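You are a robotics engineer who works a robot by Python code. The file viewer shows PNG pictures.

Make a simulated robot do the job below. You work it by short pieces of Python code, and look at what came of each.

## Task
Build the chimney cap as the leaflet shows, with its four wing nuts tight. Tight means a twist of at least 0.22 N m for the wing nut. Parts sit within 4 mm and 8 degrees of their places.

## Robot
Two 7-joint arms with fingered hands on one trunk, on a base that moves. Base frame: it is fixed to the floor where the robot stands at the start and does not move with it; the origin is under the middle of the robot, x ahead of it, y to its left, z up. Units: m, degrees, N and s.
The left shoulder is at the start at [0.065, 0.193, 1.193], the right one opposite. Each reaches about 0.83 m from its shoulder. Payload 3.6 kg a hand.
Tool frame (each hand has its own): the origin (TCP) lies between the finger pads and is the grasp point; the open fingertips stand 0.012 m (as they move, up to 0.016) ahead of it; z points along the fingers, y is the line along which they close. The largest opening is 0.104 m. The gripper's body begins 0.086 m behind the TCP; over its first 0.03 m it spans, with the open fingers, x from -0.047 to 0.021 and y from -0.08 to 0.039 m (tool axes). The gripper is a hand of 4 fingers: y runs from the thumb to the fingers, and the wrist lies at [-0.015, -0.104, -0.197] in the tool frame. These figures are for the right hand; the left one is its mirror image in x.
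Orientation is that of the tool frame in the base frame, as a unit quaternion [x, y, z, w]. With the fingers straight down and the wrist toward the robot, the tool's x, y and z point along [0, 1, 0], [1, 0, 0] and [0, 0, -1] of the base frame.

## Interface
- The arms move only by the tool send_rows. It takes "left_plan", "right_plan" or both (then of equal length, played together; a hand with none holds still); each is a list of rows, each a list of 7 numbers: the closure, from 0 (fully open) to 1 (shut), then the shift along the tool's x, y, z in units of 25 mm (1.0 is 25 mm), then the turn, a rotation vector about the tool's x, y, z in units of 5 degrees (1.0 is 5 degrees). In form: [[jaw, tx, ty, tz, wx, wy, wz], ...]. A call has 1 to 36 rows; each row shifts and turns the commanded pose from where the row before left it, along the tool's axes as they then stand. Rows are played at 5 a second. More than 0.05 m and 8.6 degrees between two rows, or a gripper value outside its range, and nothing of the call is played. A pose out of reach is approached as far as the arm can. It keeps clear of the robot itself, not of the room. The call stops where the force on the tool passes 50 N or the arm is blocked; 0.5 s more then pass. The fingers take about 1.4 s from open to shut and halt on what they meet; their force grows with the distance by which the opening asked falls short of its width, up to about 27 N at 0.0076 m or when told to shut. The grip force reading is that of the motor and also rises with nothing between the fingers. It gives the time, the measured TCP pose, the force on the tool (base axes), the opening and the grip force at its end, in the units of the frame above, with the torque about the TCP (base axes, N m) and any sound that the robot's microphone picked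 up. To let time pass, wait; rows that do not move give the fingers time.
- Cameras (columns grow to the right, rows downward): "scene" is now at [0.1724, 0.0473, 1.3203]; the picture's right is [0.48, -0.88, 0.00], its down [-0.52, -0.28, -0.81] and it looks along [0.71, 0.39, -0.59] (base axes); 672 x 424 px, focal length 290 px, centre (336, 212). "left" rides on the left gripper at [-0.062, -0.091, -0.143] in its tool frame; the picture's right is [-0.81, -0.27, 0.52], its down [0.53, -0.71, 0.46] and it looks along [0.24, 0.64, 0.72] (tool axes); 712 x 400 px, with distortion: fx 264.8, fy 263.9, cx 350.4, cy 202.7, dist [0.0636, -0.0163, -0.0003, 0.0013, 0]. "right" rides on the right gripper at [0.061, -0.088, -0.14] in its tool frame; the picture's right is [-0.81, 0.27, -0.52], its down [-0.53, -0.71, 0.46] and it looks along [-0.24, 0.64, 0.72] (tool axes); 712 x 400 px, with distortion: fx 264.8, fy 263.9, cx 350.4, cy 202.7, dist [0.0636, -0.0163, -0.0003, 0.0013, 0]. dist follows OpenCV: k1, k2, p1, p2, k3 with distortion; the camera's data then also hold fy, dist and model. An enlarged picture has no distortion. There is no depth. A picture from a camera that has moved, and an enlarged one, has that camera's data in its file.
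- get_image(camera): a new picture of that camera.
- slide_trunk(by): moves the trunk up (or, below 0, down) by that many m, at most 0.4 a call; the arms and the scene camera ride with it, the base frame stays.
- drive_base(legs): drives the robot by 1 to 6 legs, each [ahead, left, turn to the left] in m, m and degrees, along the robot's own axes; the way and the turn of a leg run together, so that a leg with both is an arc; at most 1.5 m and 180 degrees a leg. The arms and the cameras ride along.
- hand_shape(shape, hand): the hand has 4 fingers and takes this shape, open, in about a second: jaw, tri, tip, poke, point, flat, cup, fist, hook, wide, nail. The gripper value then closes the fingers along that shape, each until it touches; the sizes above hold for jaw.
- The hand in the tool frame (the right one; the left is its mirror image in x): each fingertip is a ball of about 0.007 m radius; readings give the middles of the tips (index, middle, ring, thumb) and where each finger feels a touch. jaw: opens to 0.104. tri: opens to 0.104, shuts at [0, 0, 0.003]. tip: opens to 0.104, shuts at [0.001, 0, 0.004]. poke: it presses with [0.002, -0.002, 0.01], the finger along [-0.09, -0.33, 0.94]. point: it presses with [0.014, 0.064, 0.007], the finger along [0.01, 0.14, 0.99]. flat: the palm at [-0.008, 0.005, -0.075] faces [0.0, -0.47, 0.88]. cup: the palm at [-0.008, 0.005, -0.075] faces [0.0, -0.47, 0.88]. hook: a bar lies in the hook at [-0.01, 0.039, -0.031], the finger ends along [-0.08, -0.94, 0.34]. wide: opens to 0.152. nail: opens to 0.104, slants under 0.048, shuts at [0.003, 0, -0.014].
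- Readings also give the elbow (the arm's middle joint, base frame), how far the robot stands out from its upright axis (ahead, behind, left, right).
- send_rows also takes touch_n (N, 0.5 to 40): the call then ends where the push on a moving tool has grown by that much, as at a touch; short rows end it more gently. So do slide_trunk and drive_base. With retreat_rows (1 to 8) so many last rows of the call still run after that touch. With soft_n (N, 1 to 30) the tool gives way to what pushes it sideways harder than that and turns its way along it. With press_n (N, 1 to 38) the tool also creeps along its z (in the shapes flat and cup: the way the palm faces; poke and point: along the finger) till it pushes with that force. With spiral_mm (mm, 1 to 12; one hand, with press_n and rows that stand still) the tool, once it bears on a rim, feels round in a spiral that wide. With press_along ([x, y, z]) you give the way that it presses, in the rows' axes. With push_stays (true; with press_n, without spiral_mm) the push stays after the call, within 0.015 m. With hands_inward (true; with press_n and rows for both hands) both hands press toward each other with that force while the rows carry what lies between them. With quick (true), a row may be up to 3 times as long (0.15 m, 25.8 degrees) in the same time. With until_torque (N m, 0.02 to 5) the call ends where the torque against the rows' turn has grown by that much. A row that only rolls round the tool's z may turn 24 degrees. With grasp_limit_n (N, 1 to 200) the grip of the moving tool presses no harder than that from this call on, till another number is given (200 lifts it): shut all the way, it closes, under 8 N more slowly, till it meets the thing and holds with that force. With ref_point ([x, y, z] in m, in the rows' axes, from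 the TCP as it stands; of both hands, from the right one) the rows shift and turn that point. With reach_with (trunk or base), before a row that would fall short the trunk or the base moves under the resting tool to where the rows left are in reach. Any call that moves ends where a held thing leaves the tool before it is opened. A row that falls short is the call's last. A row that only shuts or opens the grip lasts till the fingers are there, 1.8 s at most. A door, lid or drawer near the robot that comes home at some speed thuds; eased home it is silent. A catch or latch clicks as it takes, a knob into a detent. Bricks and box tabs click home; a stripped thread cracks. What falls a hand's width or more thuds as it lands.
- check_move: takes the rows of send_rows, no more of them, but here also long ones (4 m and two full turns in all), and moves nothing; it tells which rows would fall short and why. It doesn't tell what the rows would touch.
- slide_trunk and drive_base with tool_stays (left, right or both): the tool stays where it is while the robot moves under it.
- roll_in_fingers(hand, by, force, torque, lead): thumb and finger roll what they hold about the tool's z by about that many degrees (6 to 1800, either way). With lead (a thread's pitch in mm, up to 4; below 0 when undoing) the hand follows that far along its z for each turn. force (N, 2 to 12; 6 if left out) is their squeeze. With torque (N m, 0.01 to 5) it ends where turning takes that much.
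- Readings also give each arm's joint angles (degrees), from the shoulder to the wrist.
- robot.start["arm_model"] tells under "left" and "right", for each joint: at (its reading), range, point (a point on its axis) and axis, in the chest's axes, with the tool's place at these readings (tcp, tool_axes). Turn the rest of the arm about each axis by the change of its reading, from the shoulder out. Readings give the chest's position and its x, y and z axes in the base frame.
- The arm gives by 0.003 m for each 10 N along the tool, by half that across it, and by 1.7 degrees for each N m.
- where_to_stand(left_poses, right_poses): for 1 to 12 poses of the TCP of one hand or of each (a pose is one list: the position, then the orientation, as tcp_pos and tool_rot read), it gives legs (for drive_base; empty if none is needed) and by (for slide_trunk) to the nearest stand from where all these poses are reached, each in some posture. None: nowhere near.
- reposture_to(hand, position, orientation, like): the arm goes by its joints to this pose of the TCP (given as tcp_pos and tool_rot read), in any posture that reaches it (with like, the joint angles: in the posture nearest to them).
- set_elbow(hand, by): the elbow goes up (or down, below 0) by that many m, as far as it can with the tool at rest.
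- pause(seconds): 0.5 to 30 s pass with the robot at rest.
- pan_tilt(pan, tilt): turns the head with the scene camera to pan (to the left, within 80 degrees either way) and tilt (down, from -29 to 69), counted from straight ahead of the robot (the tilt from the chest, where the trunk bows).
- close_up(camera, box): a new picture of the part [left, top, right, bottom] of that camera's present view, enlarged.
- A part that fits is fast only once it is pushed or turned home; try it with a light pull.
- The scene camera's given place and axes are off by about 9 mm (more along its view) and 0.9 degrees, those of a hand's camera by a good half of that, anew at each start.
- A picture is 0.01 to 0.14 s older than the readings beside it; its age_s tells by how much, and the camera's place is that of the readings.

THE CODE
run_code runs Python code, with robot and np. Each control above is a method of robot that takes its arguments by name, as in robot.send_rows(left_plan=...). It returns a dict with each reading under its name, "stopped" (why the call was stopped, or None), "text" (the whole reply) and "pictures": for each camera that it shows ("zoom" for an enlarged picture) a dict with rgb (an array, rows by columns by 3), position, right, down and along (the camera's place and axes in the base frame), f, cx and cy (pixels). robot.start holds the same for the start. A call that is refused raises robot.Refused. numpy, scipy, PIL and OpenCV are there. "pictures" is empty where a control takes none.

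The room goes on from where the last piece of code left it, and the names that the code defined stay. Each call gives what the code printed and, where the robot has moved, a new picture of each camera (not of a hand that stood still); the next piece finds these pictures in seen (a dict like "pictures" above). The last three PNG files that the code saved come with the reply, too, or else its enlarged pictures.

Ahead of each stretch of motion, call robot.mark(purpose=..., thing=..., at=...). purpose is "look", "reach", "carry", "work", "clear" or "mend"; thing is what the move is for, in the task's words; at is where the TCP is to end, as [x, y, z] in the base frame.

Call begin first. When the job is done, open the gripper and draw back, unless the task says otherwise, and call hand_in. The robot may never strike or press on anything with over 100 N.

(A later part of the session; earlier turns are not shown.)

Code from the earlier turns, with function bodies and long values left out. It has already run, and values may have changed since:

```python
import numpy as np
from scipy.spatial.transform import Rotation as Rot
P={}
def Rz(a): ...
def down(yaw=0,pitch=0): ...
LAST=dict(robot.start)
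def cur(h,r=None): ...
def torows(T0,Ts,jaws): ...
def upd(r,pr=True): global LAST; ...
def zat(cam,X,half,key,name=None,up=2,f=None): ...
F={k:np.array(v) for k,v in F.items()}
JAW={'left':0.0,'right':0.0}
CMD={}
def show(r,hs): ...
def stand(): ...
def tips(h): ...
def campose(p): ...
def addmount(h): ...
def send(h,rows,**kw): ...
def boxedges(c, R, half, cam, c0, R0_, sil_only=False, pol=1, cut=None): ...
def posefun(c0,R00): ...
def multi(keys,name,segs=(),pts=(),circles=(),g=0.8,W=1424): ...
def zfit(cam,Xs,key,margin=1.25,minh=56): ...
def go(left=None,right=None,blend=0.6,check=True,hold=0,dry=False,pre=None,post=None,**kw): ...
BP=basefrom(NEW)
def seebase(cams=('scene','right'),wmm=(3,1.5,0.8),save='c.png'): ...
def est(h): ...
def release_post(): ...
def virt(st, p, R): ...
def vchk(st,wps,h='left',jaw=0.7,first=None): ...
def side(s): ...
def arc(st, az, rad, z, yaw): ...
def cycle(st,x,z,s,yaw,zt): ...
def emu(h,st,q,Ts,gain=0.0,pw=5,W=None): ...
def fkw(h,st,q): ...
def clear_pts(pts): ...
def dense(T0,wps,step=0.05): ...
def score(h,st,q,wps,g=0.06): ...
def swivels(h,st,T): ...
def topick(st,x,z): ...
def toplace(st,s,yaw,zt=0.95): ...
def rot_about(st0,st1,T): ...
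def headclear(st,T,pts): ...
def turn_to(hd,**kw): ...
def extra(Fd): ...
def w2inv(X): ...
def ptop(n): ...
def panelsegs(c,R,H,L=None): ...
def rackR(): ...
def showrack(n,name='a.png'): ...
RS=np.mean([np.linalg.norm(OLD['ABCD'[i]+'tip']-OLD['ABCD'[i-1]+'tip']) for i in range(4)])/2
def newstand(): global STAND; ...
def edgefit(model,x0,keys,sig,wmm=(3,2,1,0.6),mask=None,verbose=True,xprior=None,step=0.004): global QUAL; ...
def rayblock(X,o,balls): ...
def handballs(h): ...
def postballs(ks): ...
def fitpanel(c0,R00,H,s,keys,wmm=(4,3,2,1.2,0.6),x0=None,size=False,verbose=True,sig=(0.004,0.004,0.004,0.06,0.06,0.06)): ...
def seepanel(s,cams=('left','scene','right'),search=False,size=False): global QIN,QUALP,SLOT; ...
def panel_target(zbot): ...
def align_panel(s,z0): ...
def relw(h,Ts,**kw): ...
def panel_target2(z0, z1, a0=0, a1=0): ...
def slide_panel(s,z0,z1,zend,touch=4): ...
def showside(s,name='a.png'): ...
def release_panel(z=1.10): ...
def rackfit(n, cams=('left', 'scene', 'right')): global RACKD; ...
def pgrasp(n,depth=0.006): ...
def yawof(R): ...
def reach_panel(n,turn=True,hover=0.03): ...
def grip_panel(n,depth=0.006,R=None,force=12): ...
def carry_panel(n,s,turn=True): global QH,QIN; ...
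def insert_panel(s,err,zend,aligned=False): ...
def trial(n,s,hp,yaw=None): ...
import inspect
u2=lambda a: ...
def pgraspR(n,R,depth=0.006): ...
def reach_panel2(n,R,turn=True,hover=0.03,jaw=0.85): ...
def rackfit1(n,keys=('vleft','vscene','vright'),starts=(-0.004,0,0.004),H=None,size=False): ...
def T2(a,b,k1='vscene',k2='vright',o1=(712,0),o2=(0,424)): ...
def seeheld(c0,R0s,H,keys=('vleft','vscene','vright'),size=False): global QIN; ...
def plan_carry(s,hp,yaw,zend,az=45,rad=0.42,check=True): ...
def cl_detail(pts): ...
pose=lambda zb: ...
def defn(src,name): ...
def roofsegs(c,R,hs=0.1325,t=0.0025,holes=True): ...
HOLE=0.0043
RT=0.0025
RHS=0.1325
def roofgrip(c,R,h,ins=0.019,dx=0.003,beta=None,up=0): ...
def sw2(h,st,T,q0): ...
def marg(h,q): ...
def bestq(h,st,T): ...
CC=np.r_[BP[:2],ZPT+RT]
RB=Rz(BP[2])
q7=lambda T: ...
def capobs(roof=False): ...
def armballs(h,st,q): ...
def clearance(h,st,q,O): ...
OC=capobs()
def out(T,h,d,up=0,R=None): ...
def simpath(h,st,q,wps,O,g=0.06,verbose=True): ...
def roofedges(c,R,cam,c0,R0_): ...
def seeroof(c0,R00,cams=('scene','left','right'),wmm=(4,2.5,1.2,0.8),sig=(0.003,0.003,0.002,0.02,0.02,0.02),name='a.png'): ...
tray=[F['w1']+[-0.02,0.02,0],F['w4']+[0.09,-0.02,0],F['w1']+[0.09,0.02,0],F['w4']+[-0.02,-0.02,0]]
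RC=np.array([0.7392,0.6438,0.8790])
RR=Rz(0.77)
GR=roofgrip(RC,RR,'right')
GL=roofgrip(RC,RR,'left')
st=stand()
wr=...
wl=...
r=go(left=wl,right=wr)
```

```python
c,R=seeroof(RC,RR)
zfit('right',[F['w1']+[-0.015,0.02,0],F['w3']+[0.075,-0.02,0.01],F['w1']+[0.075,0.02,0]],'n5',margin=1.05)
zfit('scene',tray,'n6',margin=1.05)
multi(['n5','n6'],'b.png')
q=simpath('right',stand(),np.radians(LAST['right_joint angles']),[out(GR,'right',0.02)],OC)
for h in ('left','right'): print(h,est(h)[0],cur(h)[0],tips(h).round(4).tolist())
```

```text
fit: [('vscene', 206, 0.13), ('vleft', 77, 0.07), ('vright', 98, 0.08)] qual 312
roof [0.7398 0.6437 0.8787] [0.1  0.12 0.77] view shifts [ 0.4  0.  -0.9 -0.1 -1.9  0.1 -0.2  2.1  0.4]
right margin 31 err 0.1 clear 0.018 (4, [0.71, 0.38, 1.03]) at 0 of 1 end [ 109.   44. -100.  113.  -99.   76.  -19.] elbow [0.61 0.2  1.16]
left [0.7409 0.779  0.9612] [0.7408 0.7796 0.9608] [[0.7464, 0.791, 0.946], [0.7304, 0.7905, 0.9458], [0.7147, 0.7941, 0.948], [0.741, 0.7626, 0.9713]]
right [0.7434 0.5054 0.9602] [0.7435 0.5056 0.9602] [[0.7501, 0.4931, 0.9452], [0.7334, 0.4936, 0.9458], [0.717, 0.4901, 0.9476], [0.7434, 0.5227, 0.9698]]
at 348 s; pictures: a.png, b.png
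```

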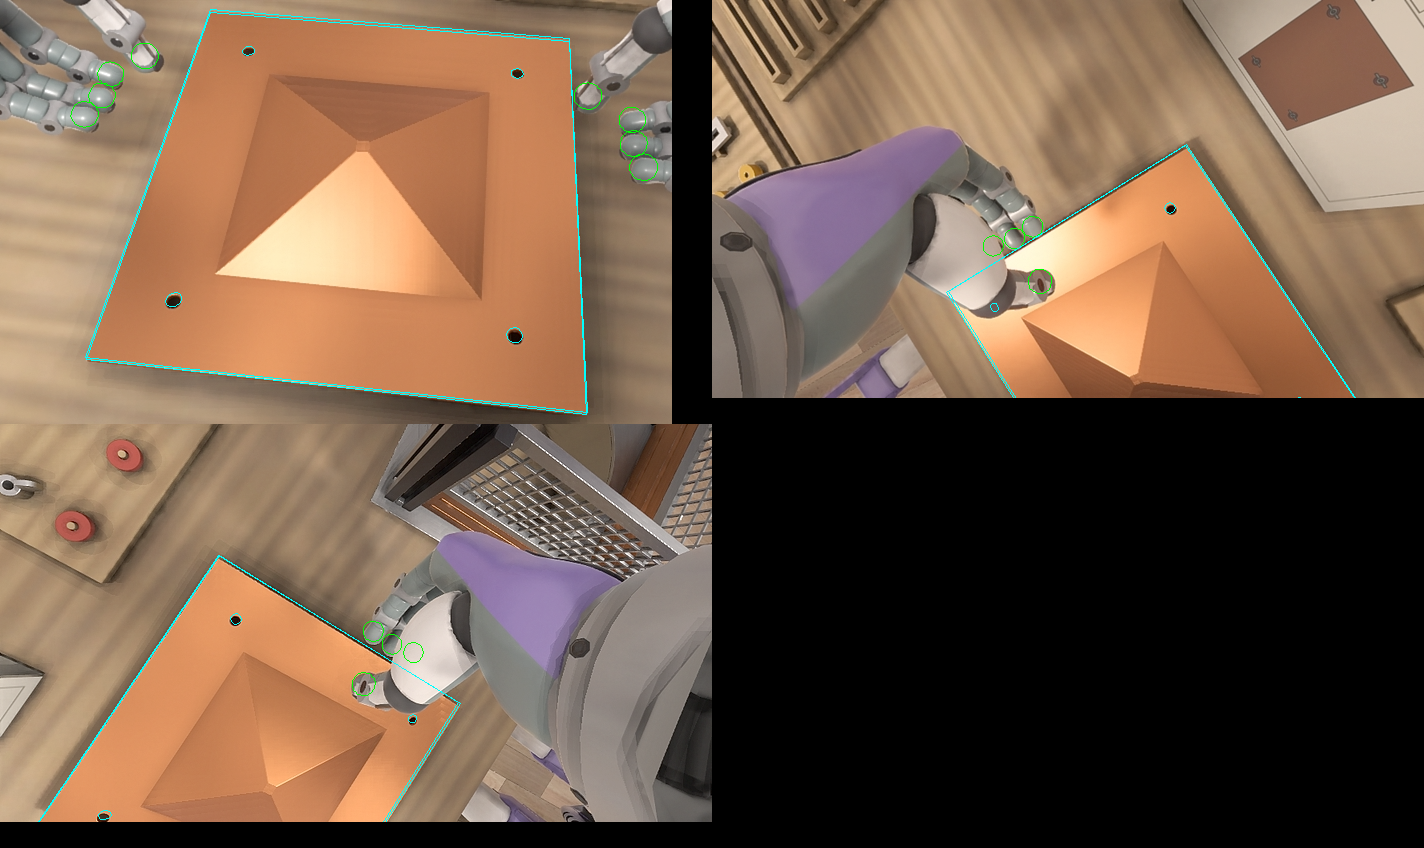

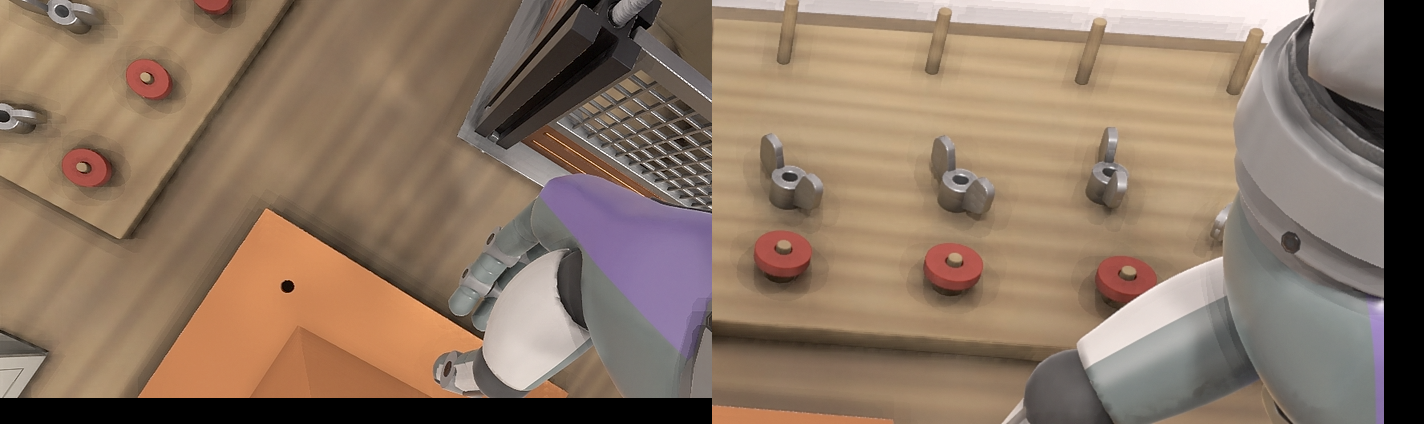

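```python
RC=np.array([0.7398,0.6437,0.8787]);RR=Rz(0.77)
GL=roofgrip(RC+[-0.0001,-0.0019,0.0001],RR,'left',ins=0.023);GR=roofgrip(RC+[-0.0002,0.0021,0.0004],RR,'right',ins=0.023)
r=go(left=[(*out(GL,'left',0.022,0.012),0.45),(*out(GL,'left',0.020,0),0.2)],right=[(*out(GR,'right',0.022,0.012),0.45),(*out(GR,'right',0.020,0),0.2)],blend=0.45)
print(LAST['right_elbow'],clearance('right',stand(),np.radians(LAST['right_joint angles']),OC))
def seegrips(c,R,name='a.png'):
    for h,k1,k2 in (('left','k1','k3'),('right','k2','k4')):
        X=est(h)[0];zat('scene',X,30,k1);zat(h,X,55,k2)
    multi(['k1','k2','k3','k4'],name,roofsegs(c,R),circles=[(q,0.007) for h in ('left','right') for q in tips(h)])
seegrips(RC,RR)
for h in ('left','right'): print(h,tips(h).round(4).tolist())
```

```text
left: p [0.7384 0.7766 0.8779] w 0.0231 grip 0.0 F [0.0, 0.0, 0.6] tq [0.01, 0.01, 0.01] q [116.7, 56.8, -110.7, 112.3, 84.7, -69.0, 145.5] | err mm [-2.5  3.3 -1.9] deg [-0.13  0.23 -0.12]
right: p [0.7421 0.5167 0.8786] w 0.0228 grip 0.0 F [0.0, 0.8, -0.2] tq [0.02, -0.02, -0.02] q [107.5, 42.7, -99.0, 111.9, -100.1, 75.7, -19.0] | err mm [-2.3  2.3 -1.5] deg [ 0.35 -0.02 -0.05]
t 350.2 stopped: None ["left joints allow a turn about the tool's z of: [360.0, -90.0]", "right joints allow a turn about the tool's z of: [360.0, -220.0]"]
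[0.6128, 0.2067, 1.1585] (np.float64(0.009458498749573708), 4, [0.71, 0.38, 1.03])
left [[0.744, 0.788, 0.8631], [0.728, 0.7875, 0.8629], [0.7123, 0.7911, 0.8651], [0.7386, 0.7596, 0.8884]]
right [[0.7487, 0.5043, 0.8634], [0.732, 0.505, 0.864], [0.7155, 0.5016, 0.8657], [0.7421, 0.5337, 0.8884]]
at 350 s; pictures: scene, right, left, a.png
```

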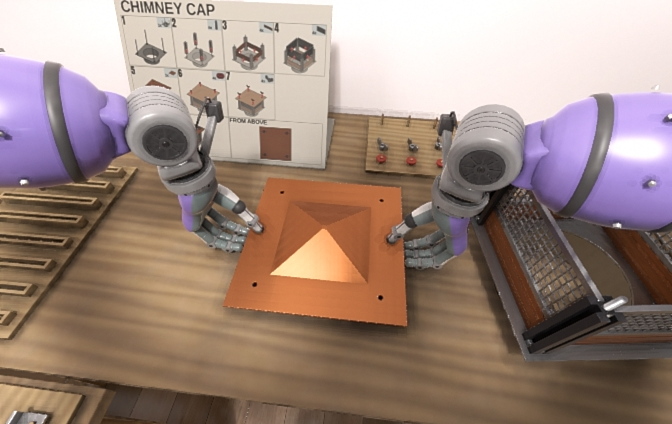

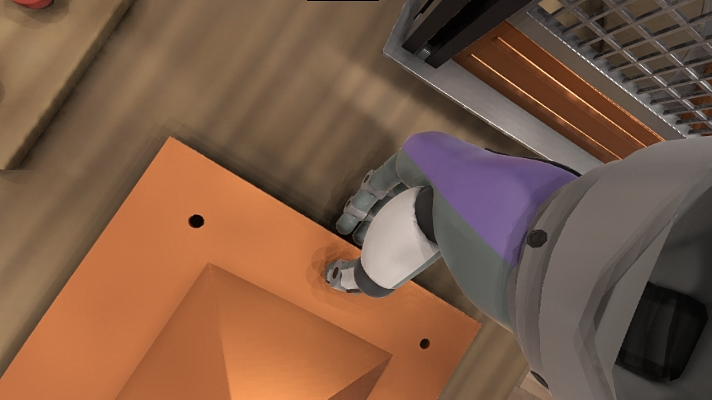

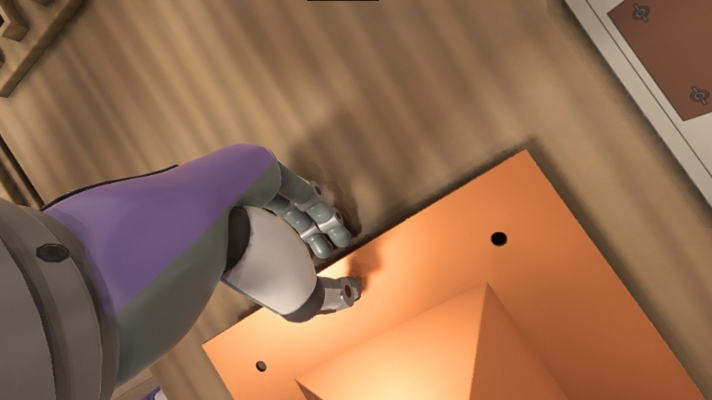

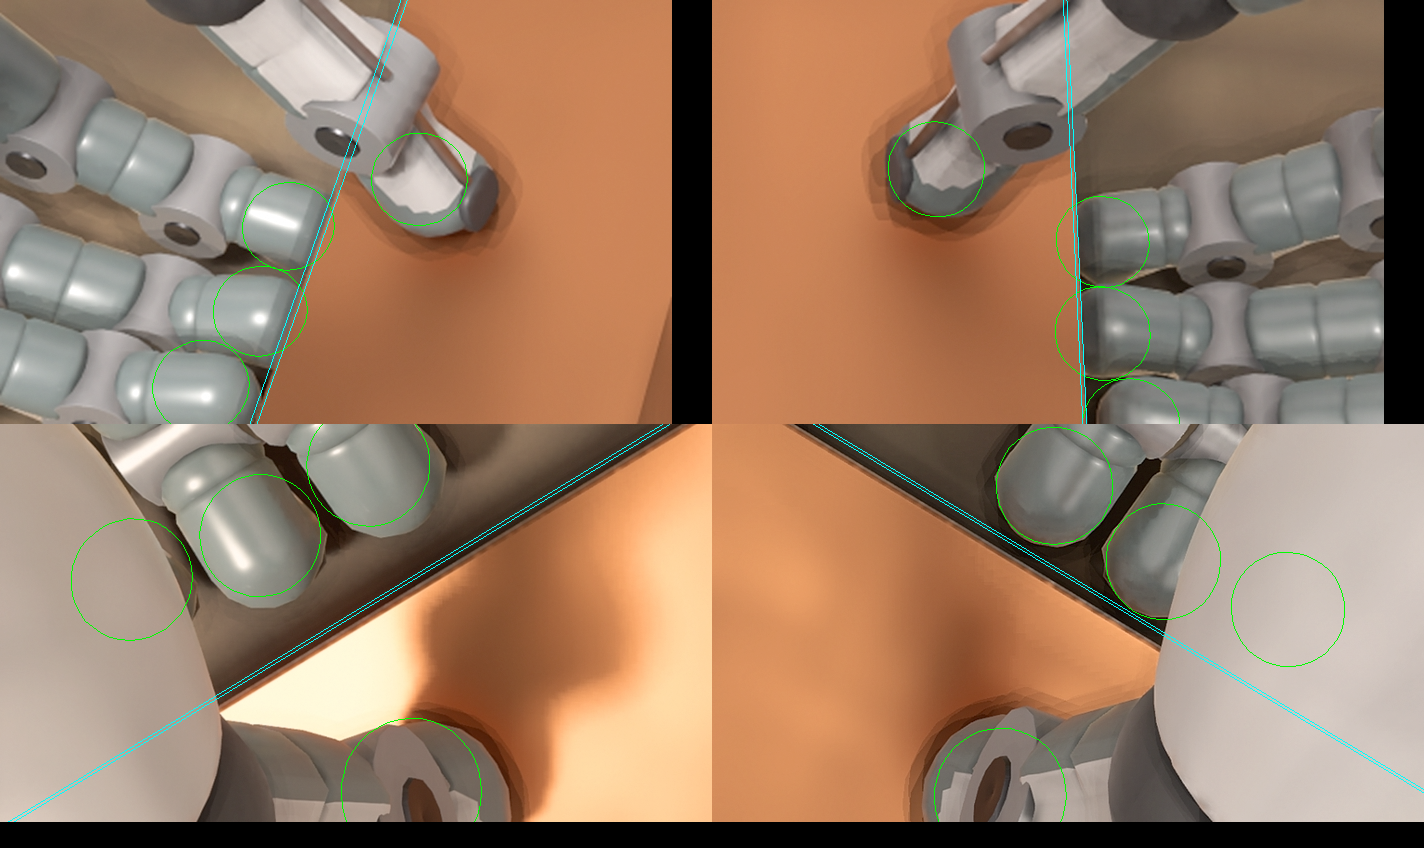

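```python
def both(TsL,TsR,jaw=None,extra=(),hold=0,**kw):
    pl={}
    for h,Ts in (('left',TsL),('right',TsR)):
        j=JAW[h] if jaw is None else jaw;rows=torows(est(h),Ts,j)+[[rows_j,0,0,0,0,0,0] for rows_j in extra];rows+=[[rows[-1][0],0,0,0,0,0,0] for _ in range(hold)];pl[h]=rows;CMD[h]=Ts[-1] if Ts else CMD[h]
    r=upd(robot.send_rows(left_plan=pl['left'],right_plan=pl['right'],**kw),False)
    for h in pl: JAW[h]=pl[h][-1][0];addmount(h)
    show(r,pl);return r
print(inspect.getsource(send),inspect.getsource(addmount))
r=both([out(GL,'left',d) for d in (0.016,0.011,0.005,0.001,0)],[out(GR,'right',d) for d in (0.016,0.011,0.005,0.001,0)],touch_n=4)
seegrips(RC,RR)
for h in ('left','right'): print(h,tips(h).round(4).tolist())
```

```text
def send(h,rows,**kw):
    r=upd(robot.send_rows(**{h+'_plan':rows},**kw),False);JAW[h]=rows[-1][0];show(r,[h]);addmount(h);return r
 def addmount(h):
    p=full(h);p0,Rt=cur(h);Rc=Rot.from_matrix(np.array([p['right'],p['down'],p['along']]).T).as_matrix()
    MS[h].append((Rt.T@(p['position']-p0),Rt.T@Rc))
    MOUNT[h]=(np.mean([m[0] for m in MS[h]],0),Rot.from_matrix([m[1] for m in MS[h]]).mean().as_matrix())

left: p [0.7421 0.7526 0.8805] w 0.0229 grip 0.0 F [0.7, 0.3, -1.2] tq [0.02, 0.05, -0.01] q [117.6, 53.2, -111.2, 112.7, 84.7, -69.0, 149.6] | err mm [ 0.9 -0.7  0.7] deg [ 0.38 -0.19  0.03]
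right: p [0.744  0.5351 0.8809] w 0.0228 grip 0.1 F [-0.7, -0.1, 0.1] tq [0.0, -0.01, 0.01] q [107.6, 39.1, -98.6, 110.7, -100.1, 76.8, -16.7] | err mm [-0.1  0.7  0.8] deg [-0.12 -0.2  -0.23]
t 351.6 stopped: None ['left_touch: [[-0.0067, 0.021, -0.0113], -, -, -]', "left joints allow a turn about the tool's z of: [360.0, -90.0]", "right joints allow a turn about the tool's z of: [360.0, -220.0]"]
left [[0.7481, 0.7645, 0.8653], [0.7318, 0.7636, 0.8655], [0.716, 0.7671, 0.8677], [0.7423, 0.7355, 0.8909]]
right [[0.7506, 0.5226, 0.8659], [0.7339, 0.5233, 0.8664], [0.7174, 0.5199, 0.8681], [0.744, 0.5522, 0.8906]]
at 352 s; pictures: scene, right, left, a.png
```

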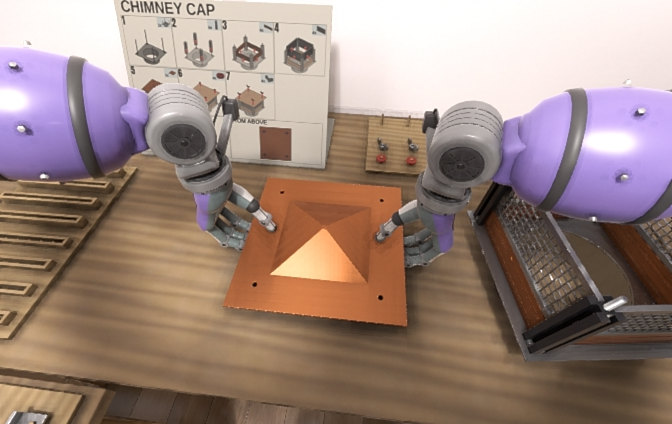

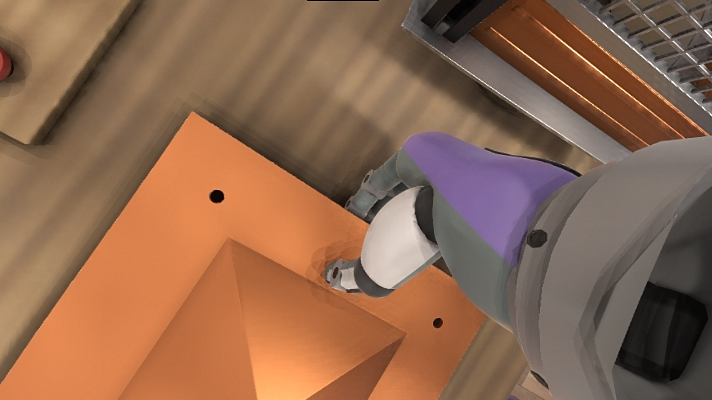

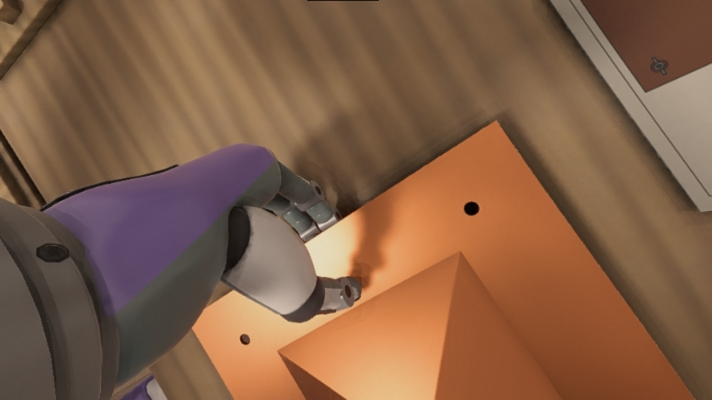

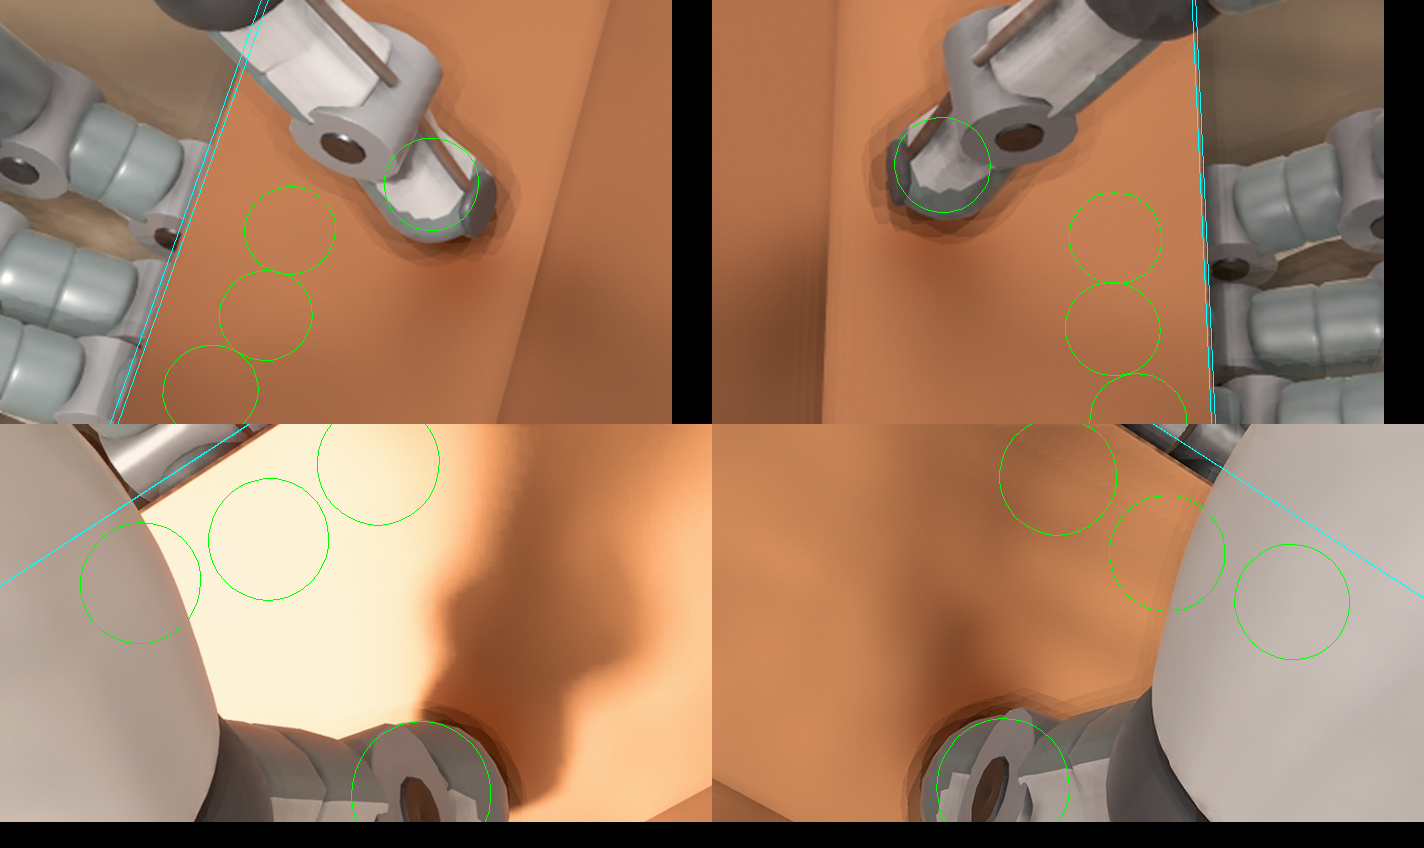

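```python
r=both([],[],extra=[1.0],grasp_limit_n=11)
for h in ('left','right'): print(h,tips(h).round(4).tolist(),LAST[h+'_fingertips'])
c,R=seeroof(RC,RR,name='b.png');seegrips(c,R)
```

```text
left: p [0.7422 0.7525 0.8803] w 0.0124 grip 10.5 F [-0.4, -0.2, 0.1] tq [-0.15, -0.04, 0.03] q [117.6, 53.3, -111.2, 112.7, 84.6, -68.9, 149.5] | err mm [ 1.  -0.8  0.5] deg [ 0.12 -0.19  0.03]
right: p [0.7445 0.535  0.8801] w 0.0111 grip 11.1 F [0.3, 0.1, 0.4] tq [0.11, -0.03, -0.03] q [107.5, 39.2, -98.6, 110.7, -100.3, 76.6, -16.7] | err mm [ 0.4  0.6 -0. ] deg [-0.01 -0.3  -0.27]
t 352.7 stopped: None ['left_mean force: [0.04, 0.2, -0.47]', 'left_touch: [[-0.0084, 0.0212, -0.012], [0.0108, 0.0066, 0.0003], [0.0284, 0.0172, -0.0091], [0.0003, -0.0072, 0.0078]]', 'right_mean force: [-0.05, -0.67, -0.08]', 'right_touch: [[0.0075, 0.0198, -0.0116], [-0.0114, 0.0061, -0.0001], [-0.0285, 0.0164, -0.0095], [0.0001, -0.009, 0.0075]]', "left joints allow a turn about the tool's z of: [360.0, -90.0]", "right joints allow a turn about the tool's z of: [360.0, -220.0]"]
left [[0.7484, 0.7636, 0.8673], [0.7315, 0.7573, 0.8708], [0.7147, 0.7634, 0.8701], [0.7424, 0.7431, 0.8845]] [[-0.0063, 0.0168, 0.0029], [0.0107, 0.0099, 0.0041], [0.0274, 0.0151, 0.0005], [-0.0001, -0.0099, 0.0028]]
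right [[0.7507, 0.5256, 0.8676], [0.7335, 0.5304, 0.8709], [0.7167, 0.5243, 0.8702], [0.7446, 0.5462, 0.886]] [[0.0061, 0.0153, 0.0035], [-0.0111, 0.0093, 0.0041], [-0.0279, 0.0143, 0.0007], [0.0002, -0.0124, 0.0027]]
fit: [('vscene', 166, 0.13), ('vleft', 59, 0.07), ('vright', 70, 0.05)] qual 248
roof [0.7391 0.6439 0.8784] [-0.17  0.2   0.7 ] view shifts [ 0.9  0.1 -0.6 -0.2 -1.9  0.6 -0.5  2.6 -0.1]
at 353 s; pictures: scene, right, left, b.png, a.png
```

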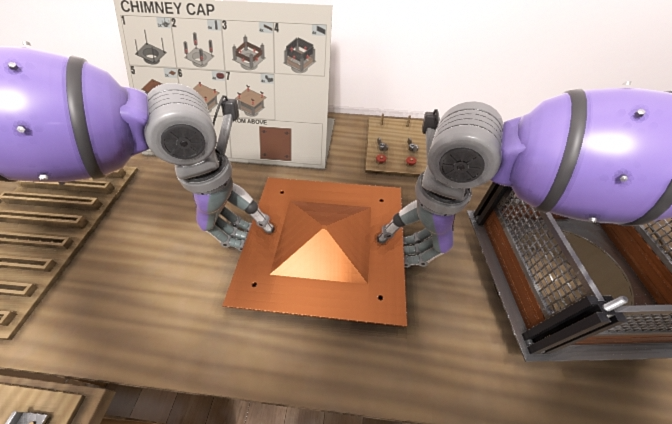

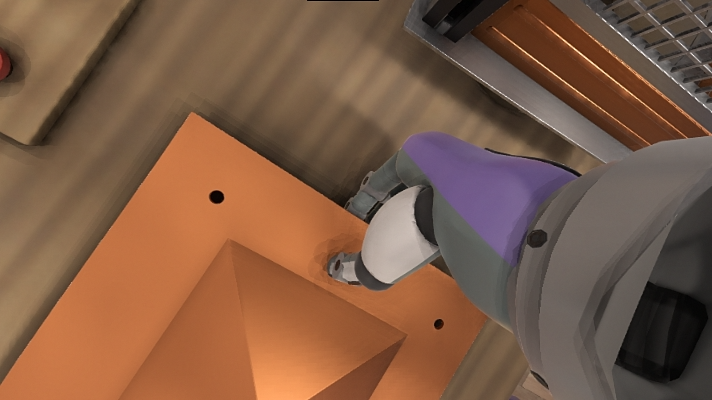

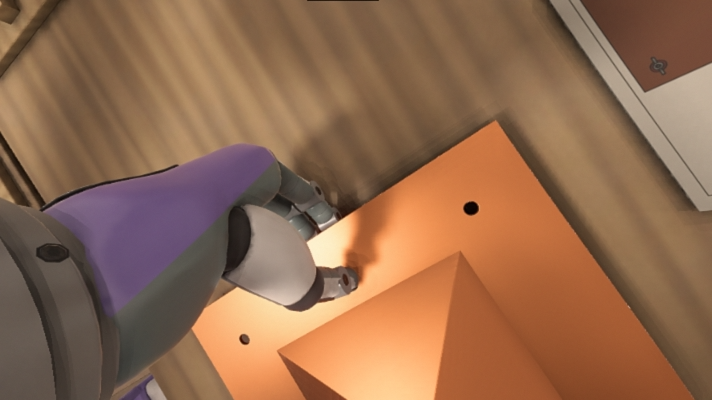

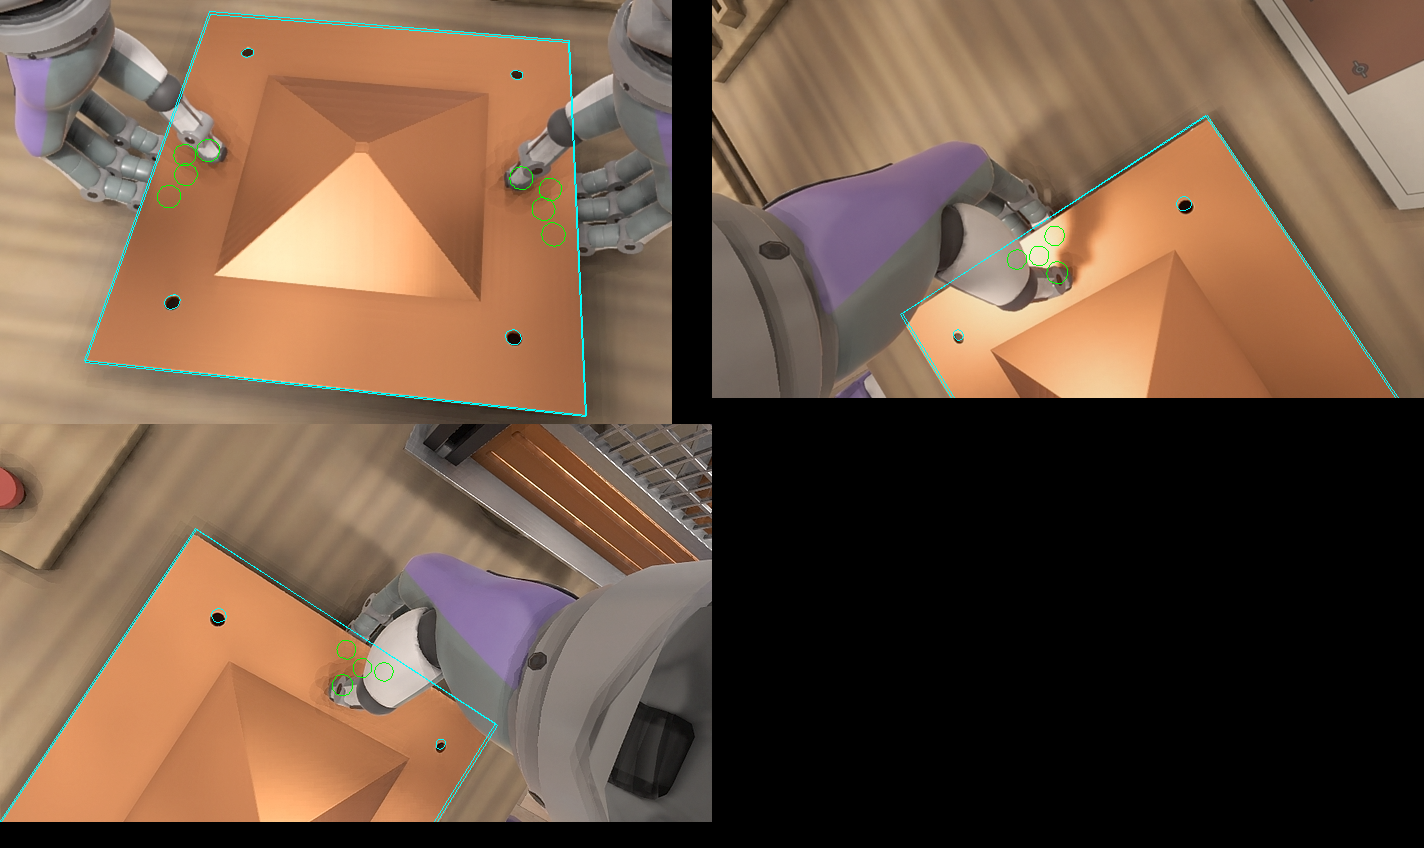

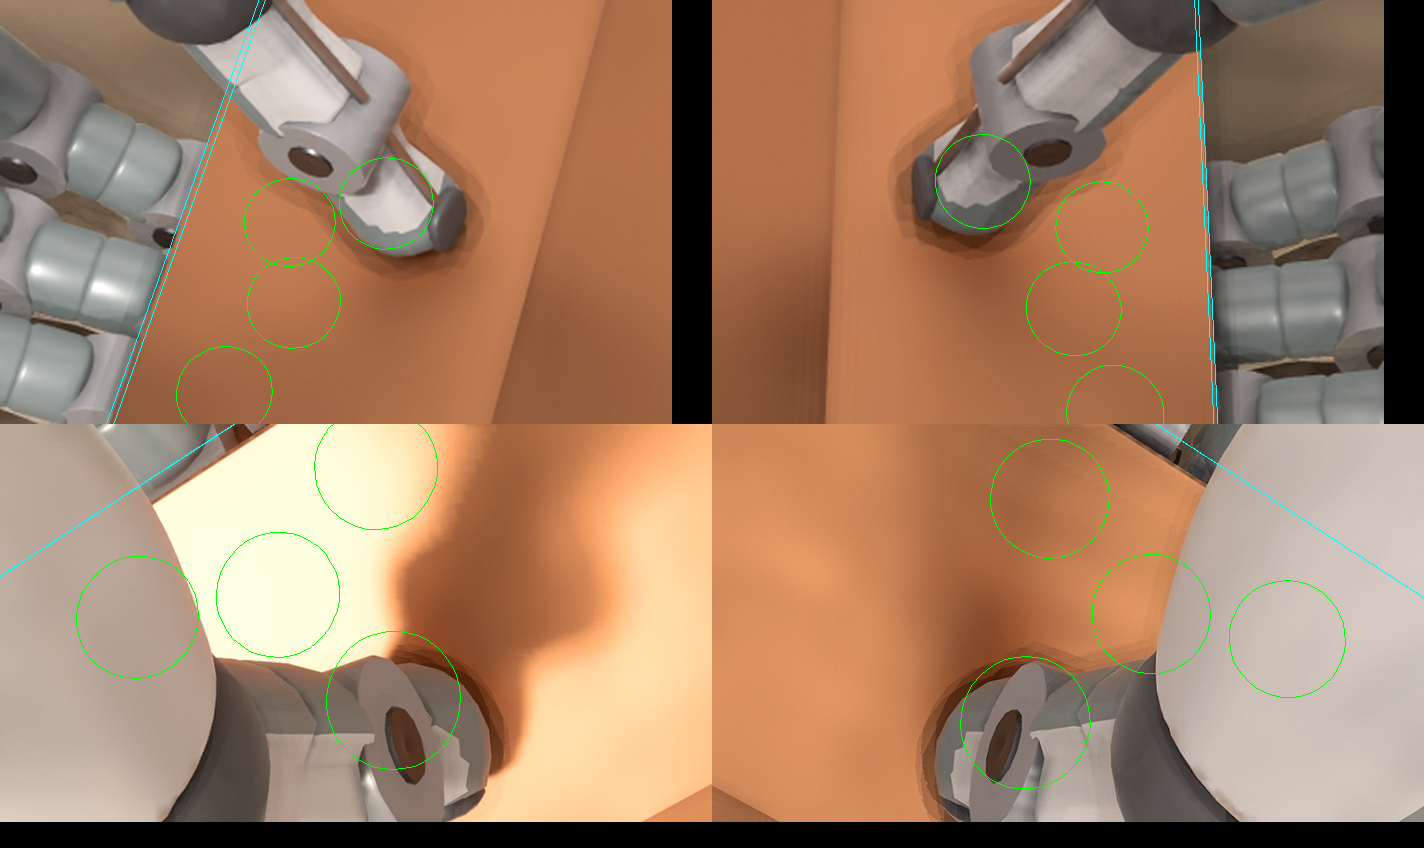

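```python
robot.mark(purpose='carry',thing='roof',at=roofgrip(CC,RB,'right',ins=0.023)[0].tolist())
TL,TR=est('left'),est('right')
up=lambda T,z,v:(T[0]+[0,0,z],T[1],v)
r=go(left=[up(TL,0.012,0.15),up(TL,0.205,0.55)],right=[up(TR,0.012,0.15),up(TR,0.205,0.55)],hold=2)
if r:
    c,R=seeroof(RC+[0,0,0.205],RR,wmm=(8,5,2.5,1.2,0.8),sig=(0.005,0.005,0.005,0.06,0.06,0.03))
```

```text
left: p [0.7414 0.7522 1.0868] w 0.0119 grip 10.9 F [0.3, 2.8, -4.0] tq [-0.32, 0.01, 0.0] q [136.5, 54.7, -96.9, 112.1, 106.9, -92.3, 147.2] | err mm [-0.6  0.7  0.4] deg [-0.33  0.09  0.03]
right: p [0.7452 0.5332 1.0878] w 0.0092 grip 11.1 F [-0.4, -3.8, -3.6] tq [0.3, -0.02, -0.01] q [127.1, 39.7, -85.1, 110.1, -76.2, 95.2, -17.6] | err mm [ 0.7 -2.4  3.1] deg [ 0.29  0.06 -0.1 ]
t 355.7 stopped: None ['left_mean force: [0.44, 2.89, -2.99]', 'left_touch: [[-0.0073, 0.0208, -0.0104], [0.0104, 0.0058, -0.0003], [0.0273, 0.012, -0.0072], [0.0039, -0.008, 0.0076]]', 'right_mean force: [0.18, -2.69, -2.89]', 'right_touch: [[0.007, 0.0213, -0.012], [-0.0108, 0.0064, 0.0], [-0.0281, 0.0107, -0.0065], [-0.0025, -0.0079, 0.0081]]', "left joints allow a turn about the tool's z of: [110.0, -70.0]", "right joints allow a turn about the tool's z of: [230.0, -120.0]"]
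fit: [('vscene', 156, 0.13), ('vleft', 62, 0.07), ('vright', 71, 0.06)] qual 248
roof [0.7396 0.6427 1.084 ] [-0.21  3.81  0.99] view shifts [ 2.4 -0.  -0.4 -0.1 -1.1 -0.1 -0.5  0.9  0.6]
at 356 s; pictures: scene, right, left, a.png
```

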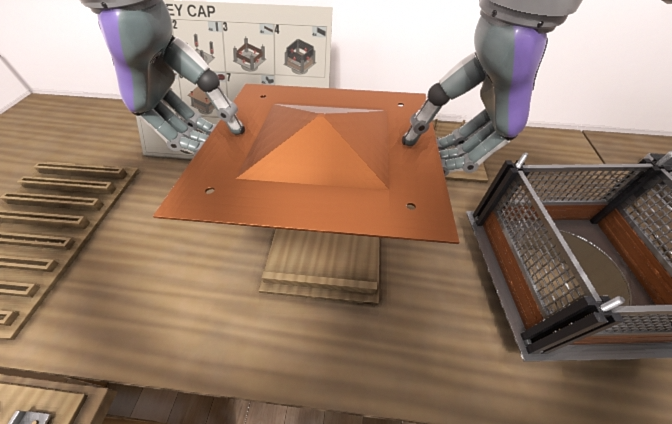

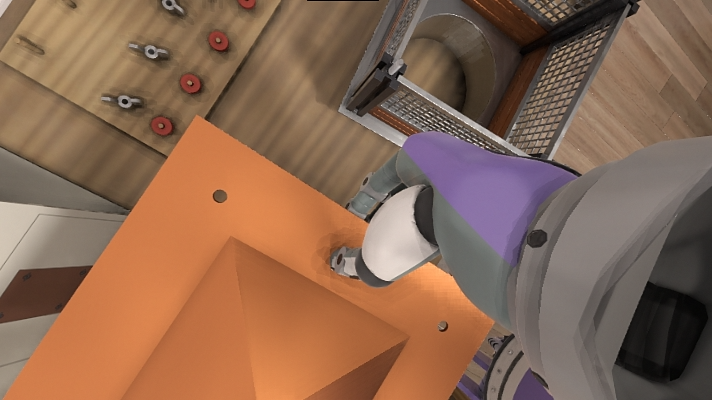

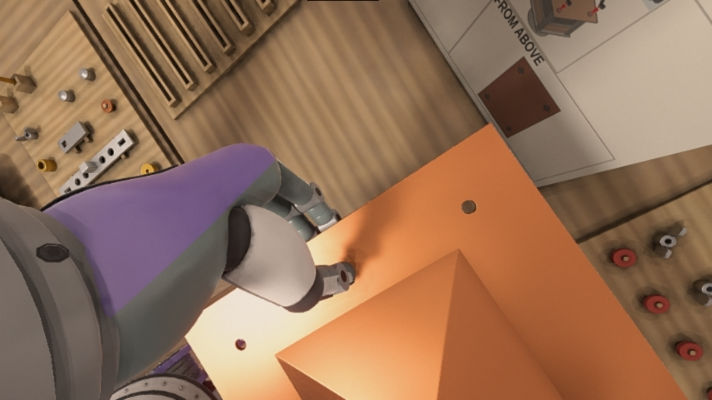

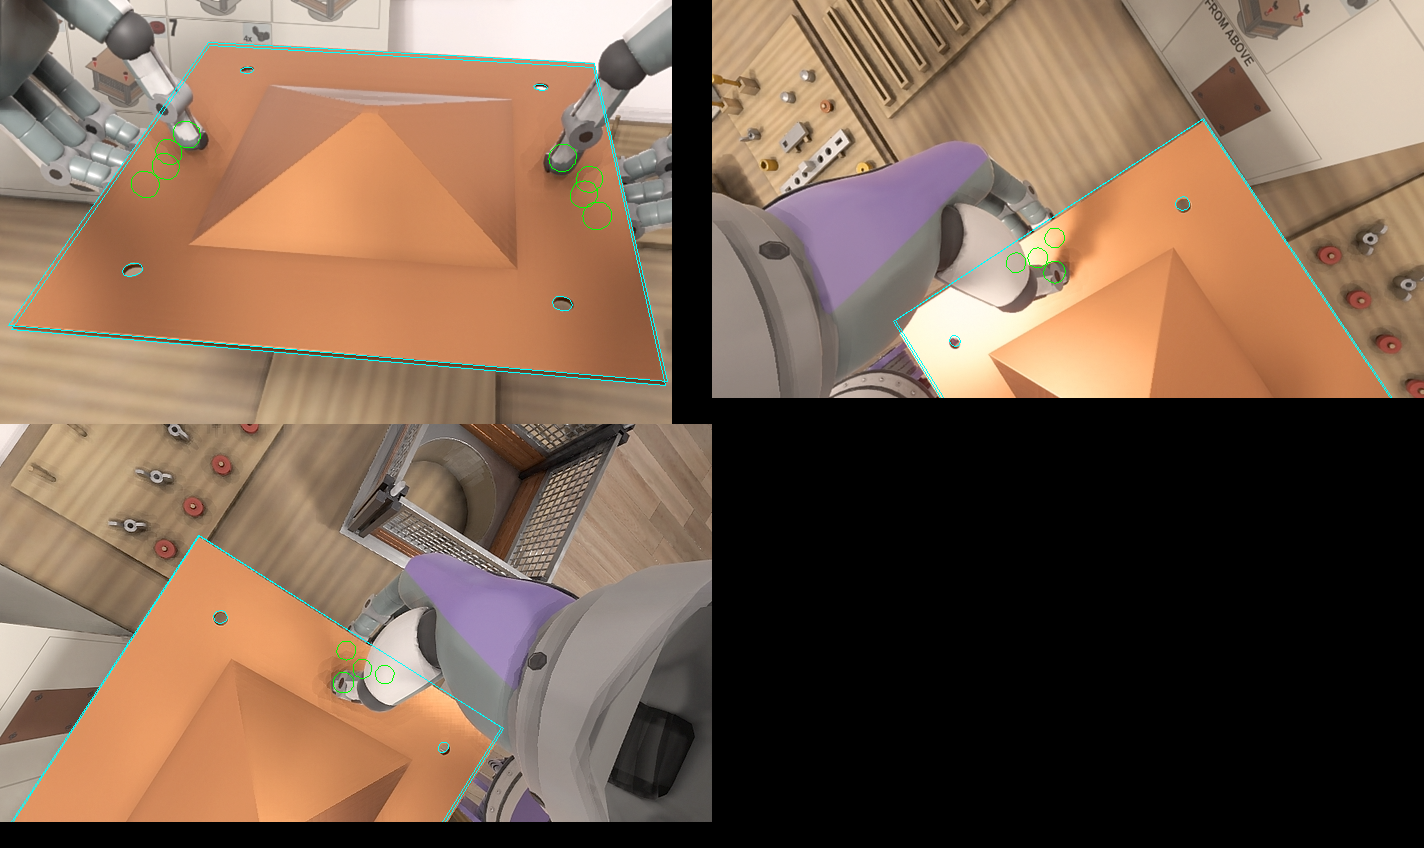

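```python
zfit('right',[F['w1']+[-0.015,0.02,0],F['w3']+[0.075,-0.02,0.01],F['w1']+[0.075,0.02,0]],'n7',margin=1.05)
zfit('left',[F['w1']+[-0.015,0.02,0],F['w3']+[0.075,-0.02,0.01],F['w1']+[0.075,0.02,0]],'n8',margin=1.05)
multi(['n7','n8'],'b.png')
def leg_to(tg,st=None):
    st=stand() if st is None else st;th=np.radians(tg[2]-st[2]);d=Rz(-st[2])[:2,:2]@(np.array(tg[:2])-st[:2])
    M=np.eye(2) if abs(th)<1e-6 else np.array([[np.sin(th),np.cos(th)-1],[1-np.cos(th),np.sin(th)]])/th
    return [*np.linalg.solve(M,d).tolist(),float(np.degrees(th))]
st=stand();ryaw=np.degrees(np.arctan2(R[1,0],R[0,0]));hd=st[2]+BP[2]-ryaw
crel=Rz(-st[2])[:2,:2]@(c[:2]-st[:2]);tg=(*(BP[:2]-Rz(hd)[:2,:2]@crel),hd);print(tg,leg_to(tg))
ROOF=(c,R);st0=st
r=upd(robot.drive_base(legs=[leg_to(tg)]),False);newstand();show(r,['left','right']);print(stand())
c0,R00=rot_about(st0,stand(),ROOF)
c,R=seeroof(c0,R00,wmm=(6,4,2.5,1.2,0.8),sig=(0.005,0.005,0.005,0.06,0.06,0.03))
```

```text
(np.float64(0.27233635374993537), np.float64(0.16895653990621398), np.float64(8.394656538131645)) [-0.060422339659437684, -0.41364359511057436, 7.294656538131646]
left: p [0.6913 0.3889 1.0871] w 0.0115 grip 10.9 F [0.4, 2.9, -3.0] tq [-0.38, -0.1, 0.05] q [136.5, 54.9, -96.9, 112.2, 106.9, -92.2, 147.2] | err mm [ -50.7 -362.6    0.7] deg [-0.46 -0.04  7.4 ]
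right: p [0.725  0.1726 1.0873] w 0.0104 grip 10.6 F [0.7, -2.6, -3.2] tq [0.35, 0.05, -0.04] q [127.1, 39.8, -85.1, 110.1, -76.2, 95.2, -17.5] | err mm [ -19.5 -363.     2.6] deg [0.39 0.12 7.12]
t 360.2 stopped: None ['left_touch: [[-0.0069, 0.0209, -0.0107], [0.0102, 0.0059, 0.0003], [0.026, 0.0126, -0.0074], [0.0033, -0.0081, 0.0092]]', 'right_touch: [[0.0071, 0.0203, -0.0122], [-0.0108, 0.0063, 0.0], [-0.0272, 0.011, -0.0062], [-0.0035, -0.0072, 0.0087]]']
(0.27, 0.1685, 8.3)
fit: [('vscene', 162, 0.08), ('vleft', 62, 0.07), ('vright', 72, 0.05)] qual 254
roof [0.7036 0.2809 1.0837] [-0.49  3.58  8.28] view shifts [ 2.1  0.2 -0.1  0.1 -2.2 -0.1 -0.9  0.5  0.2]
at 360 s; pictures: scene, right, left, b.png, a.png
```

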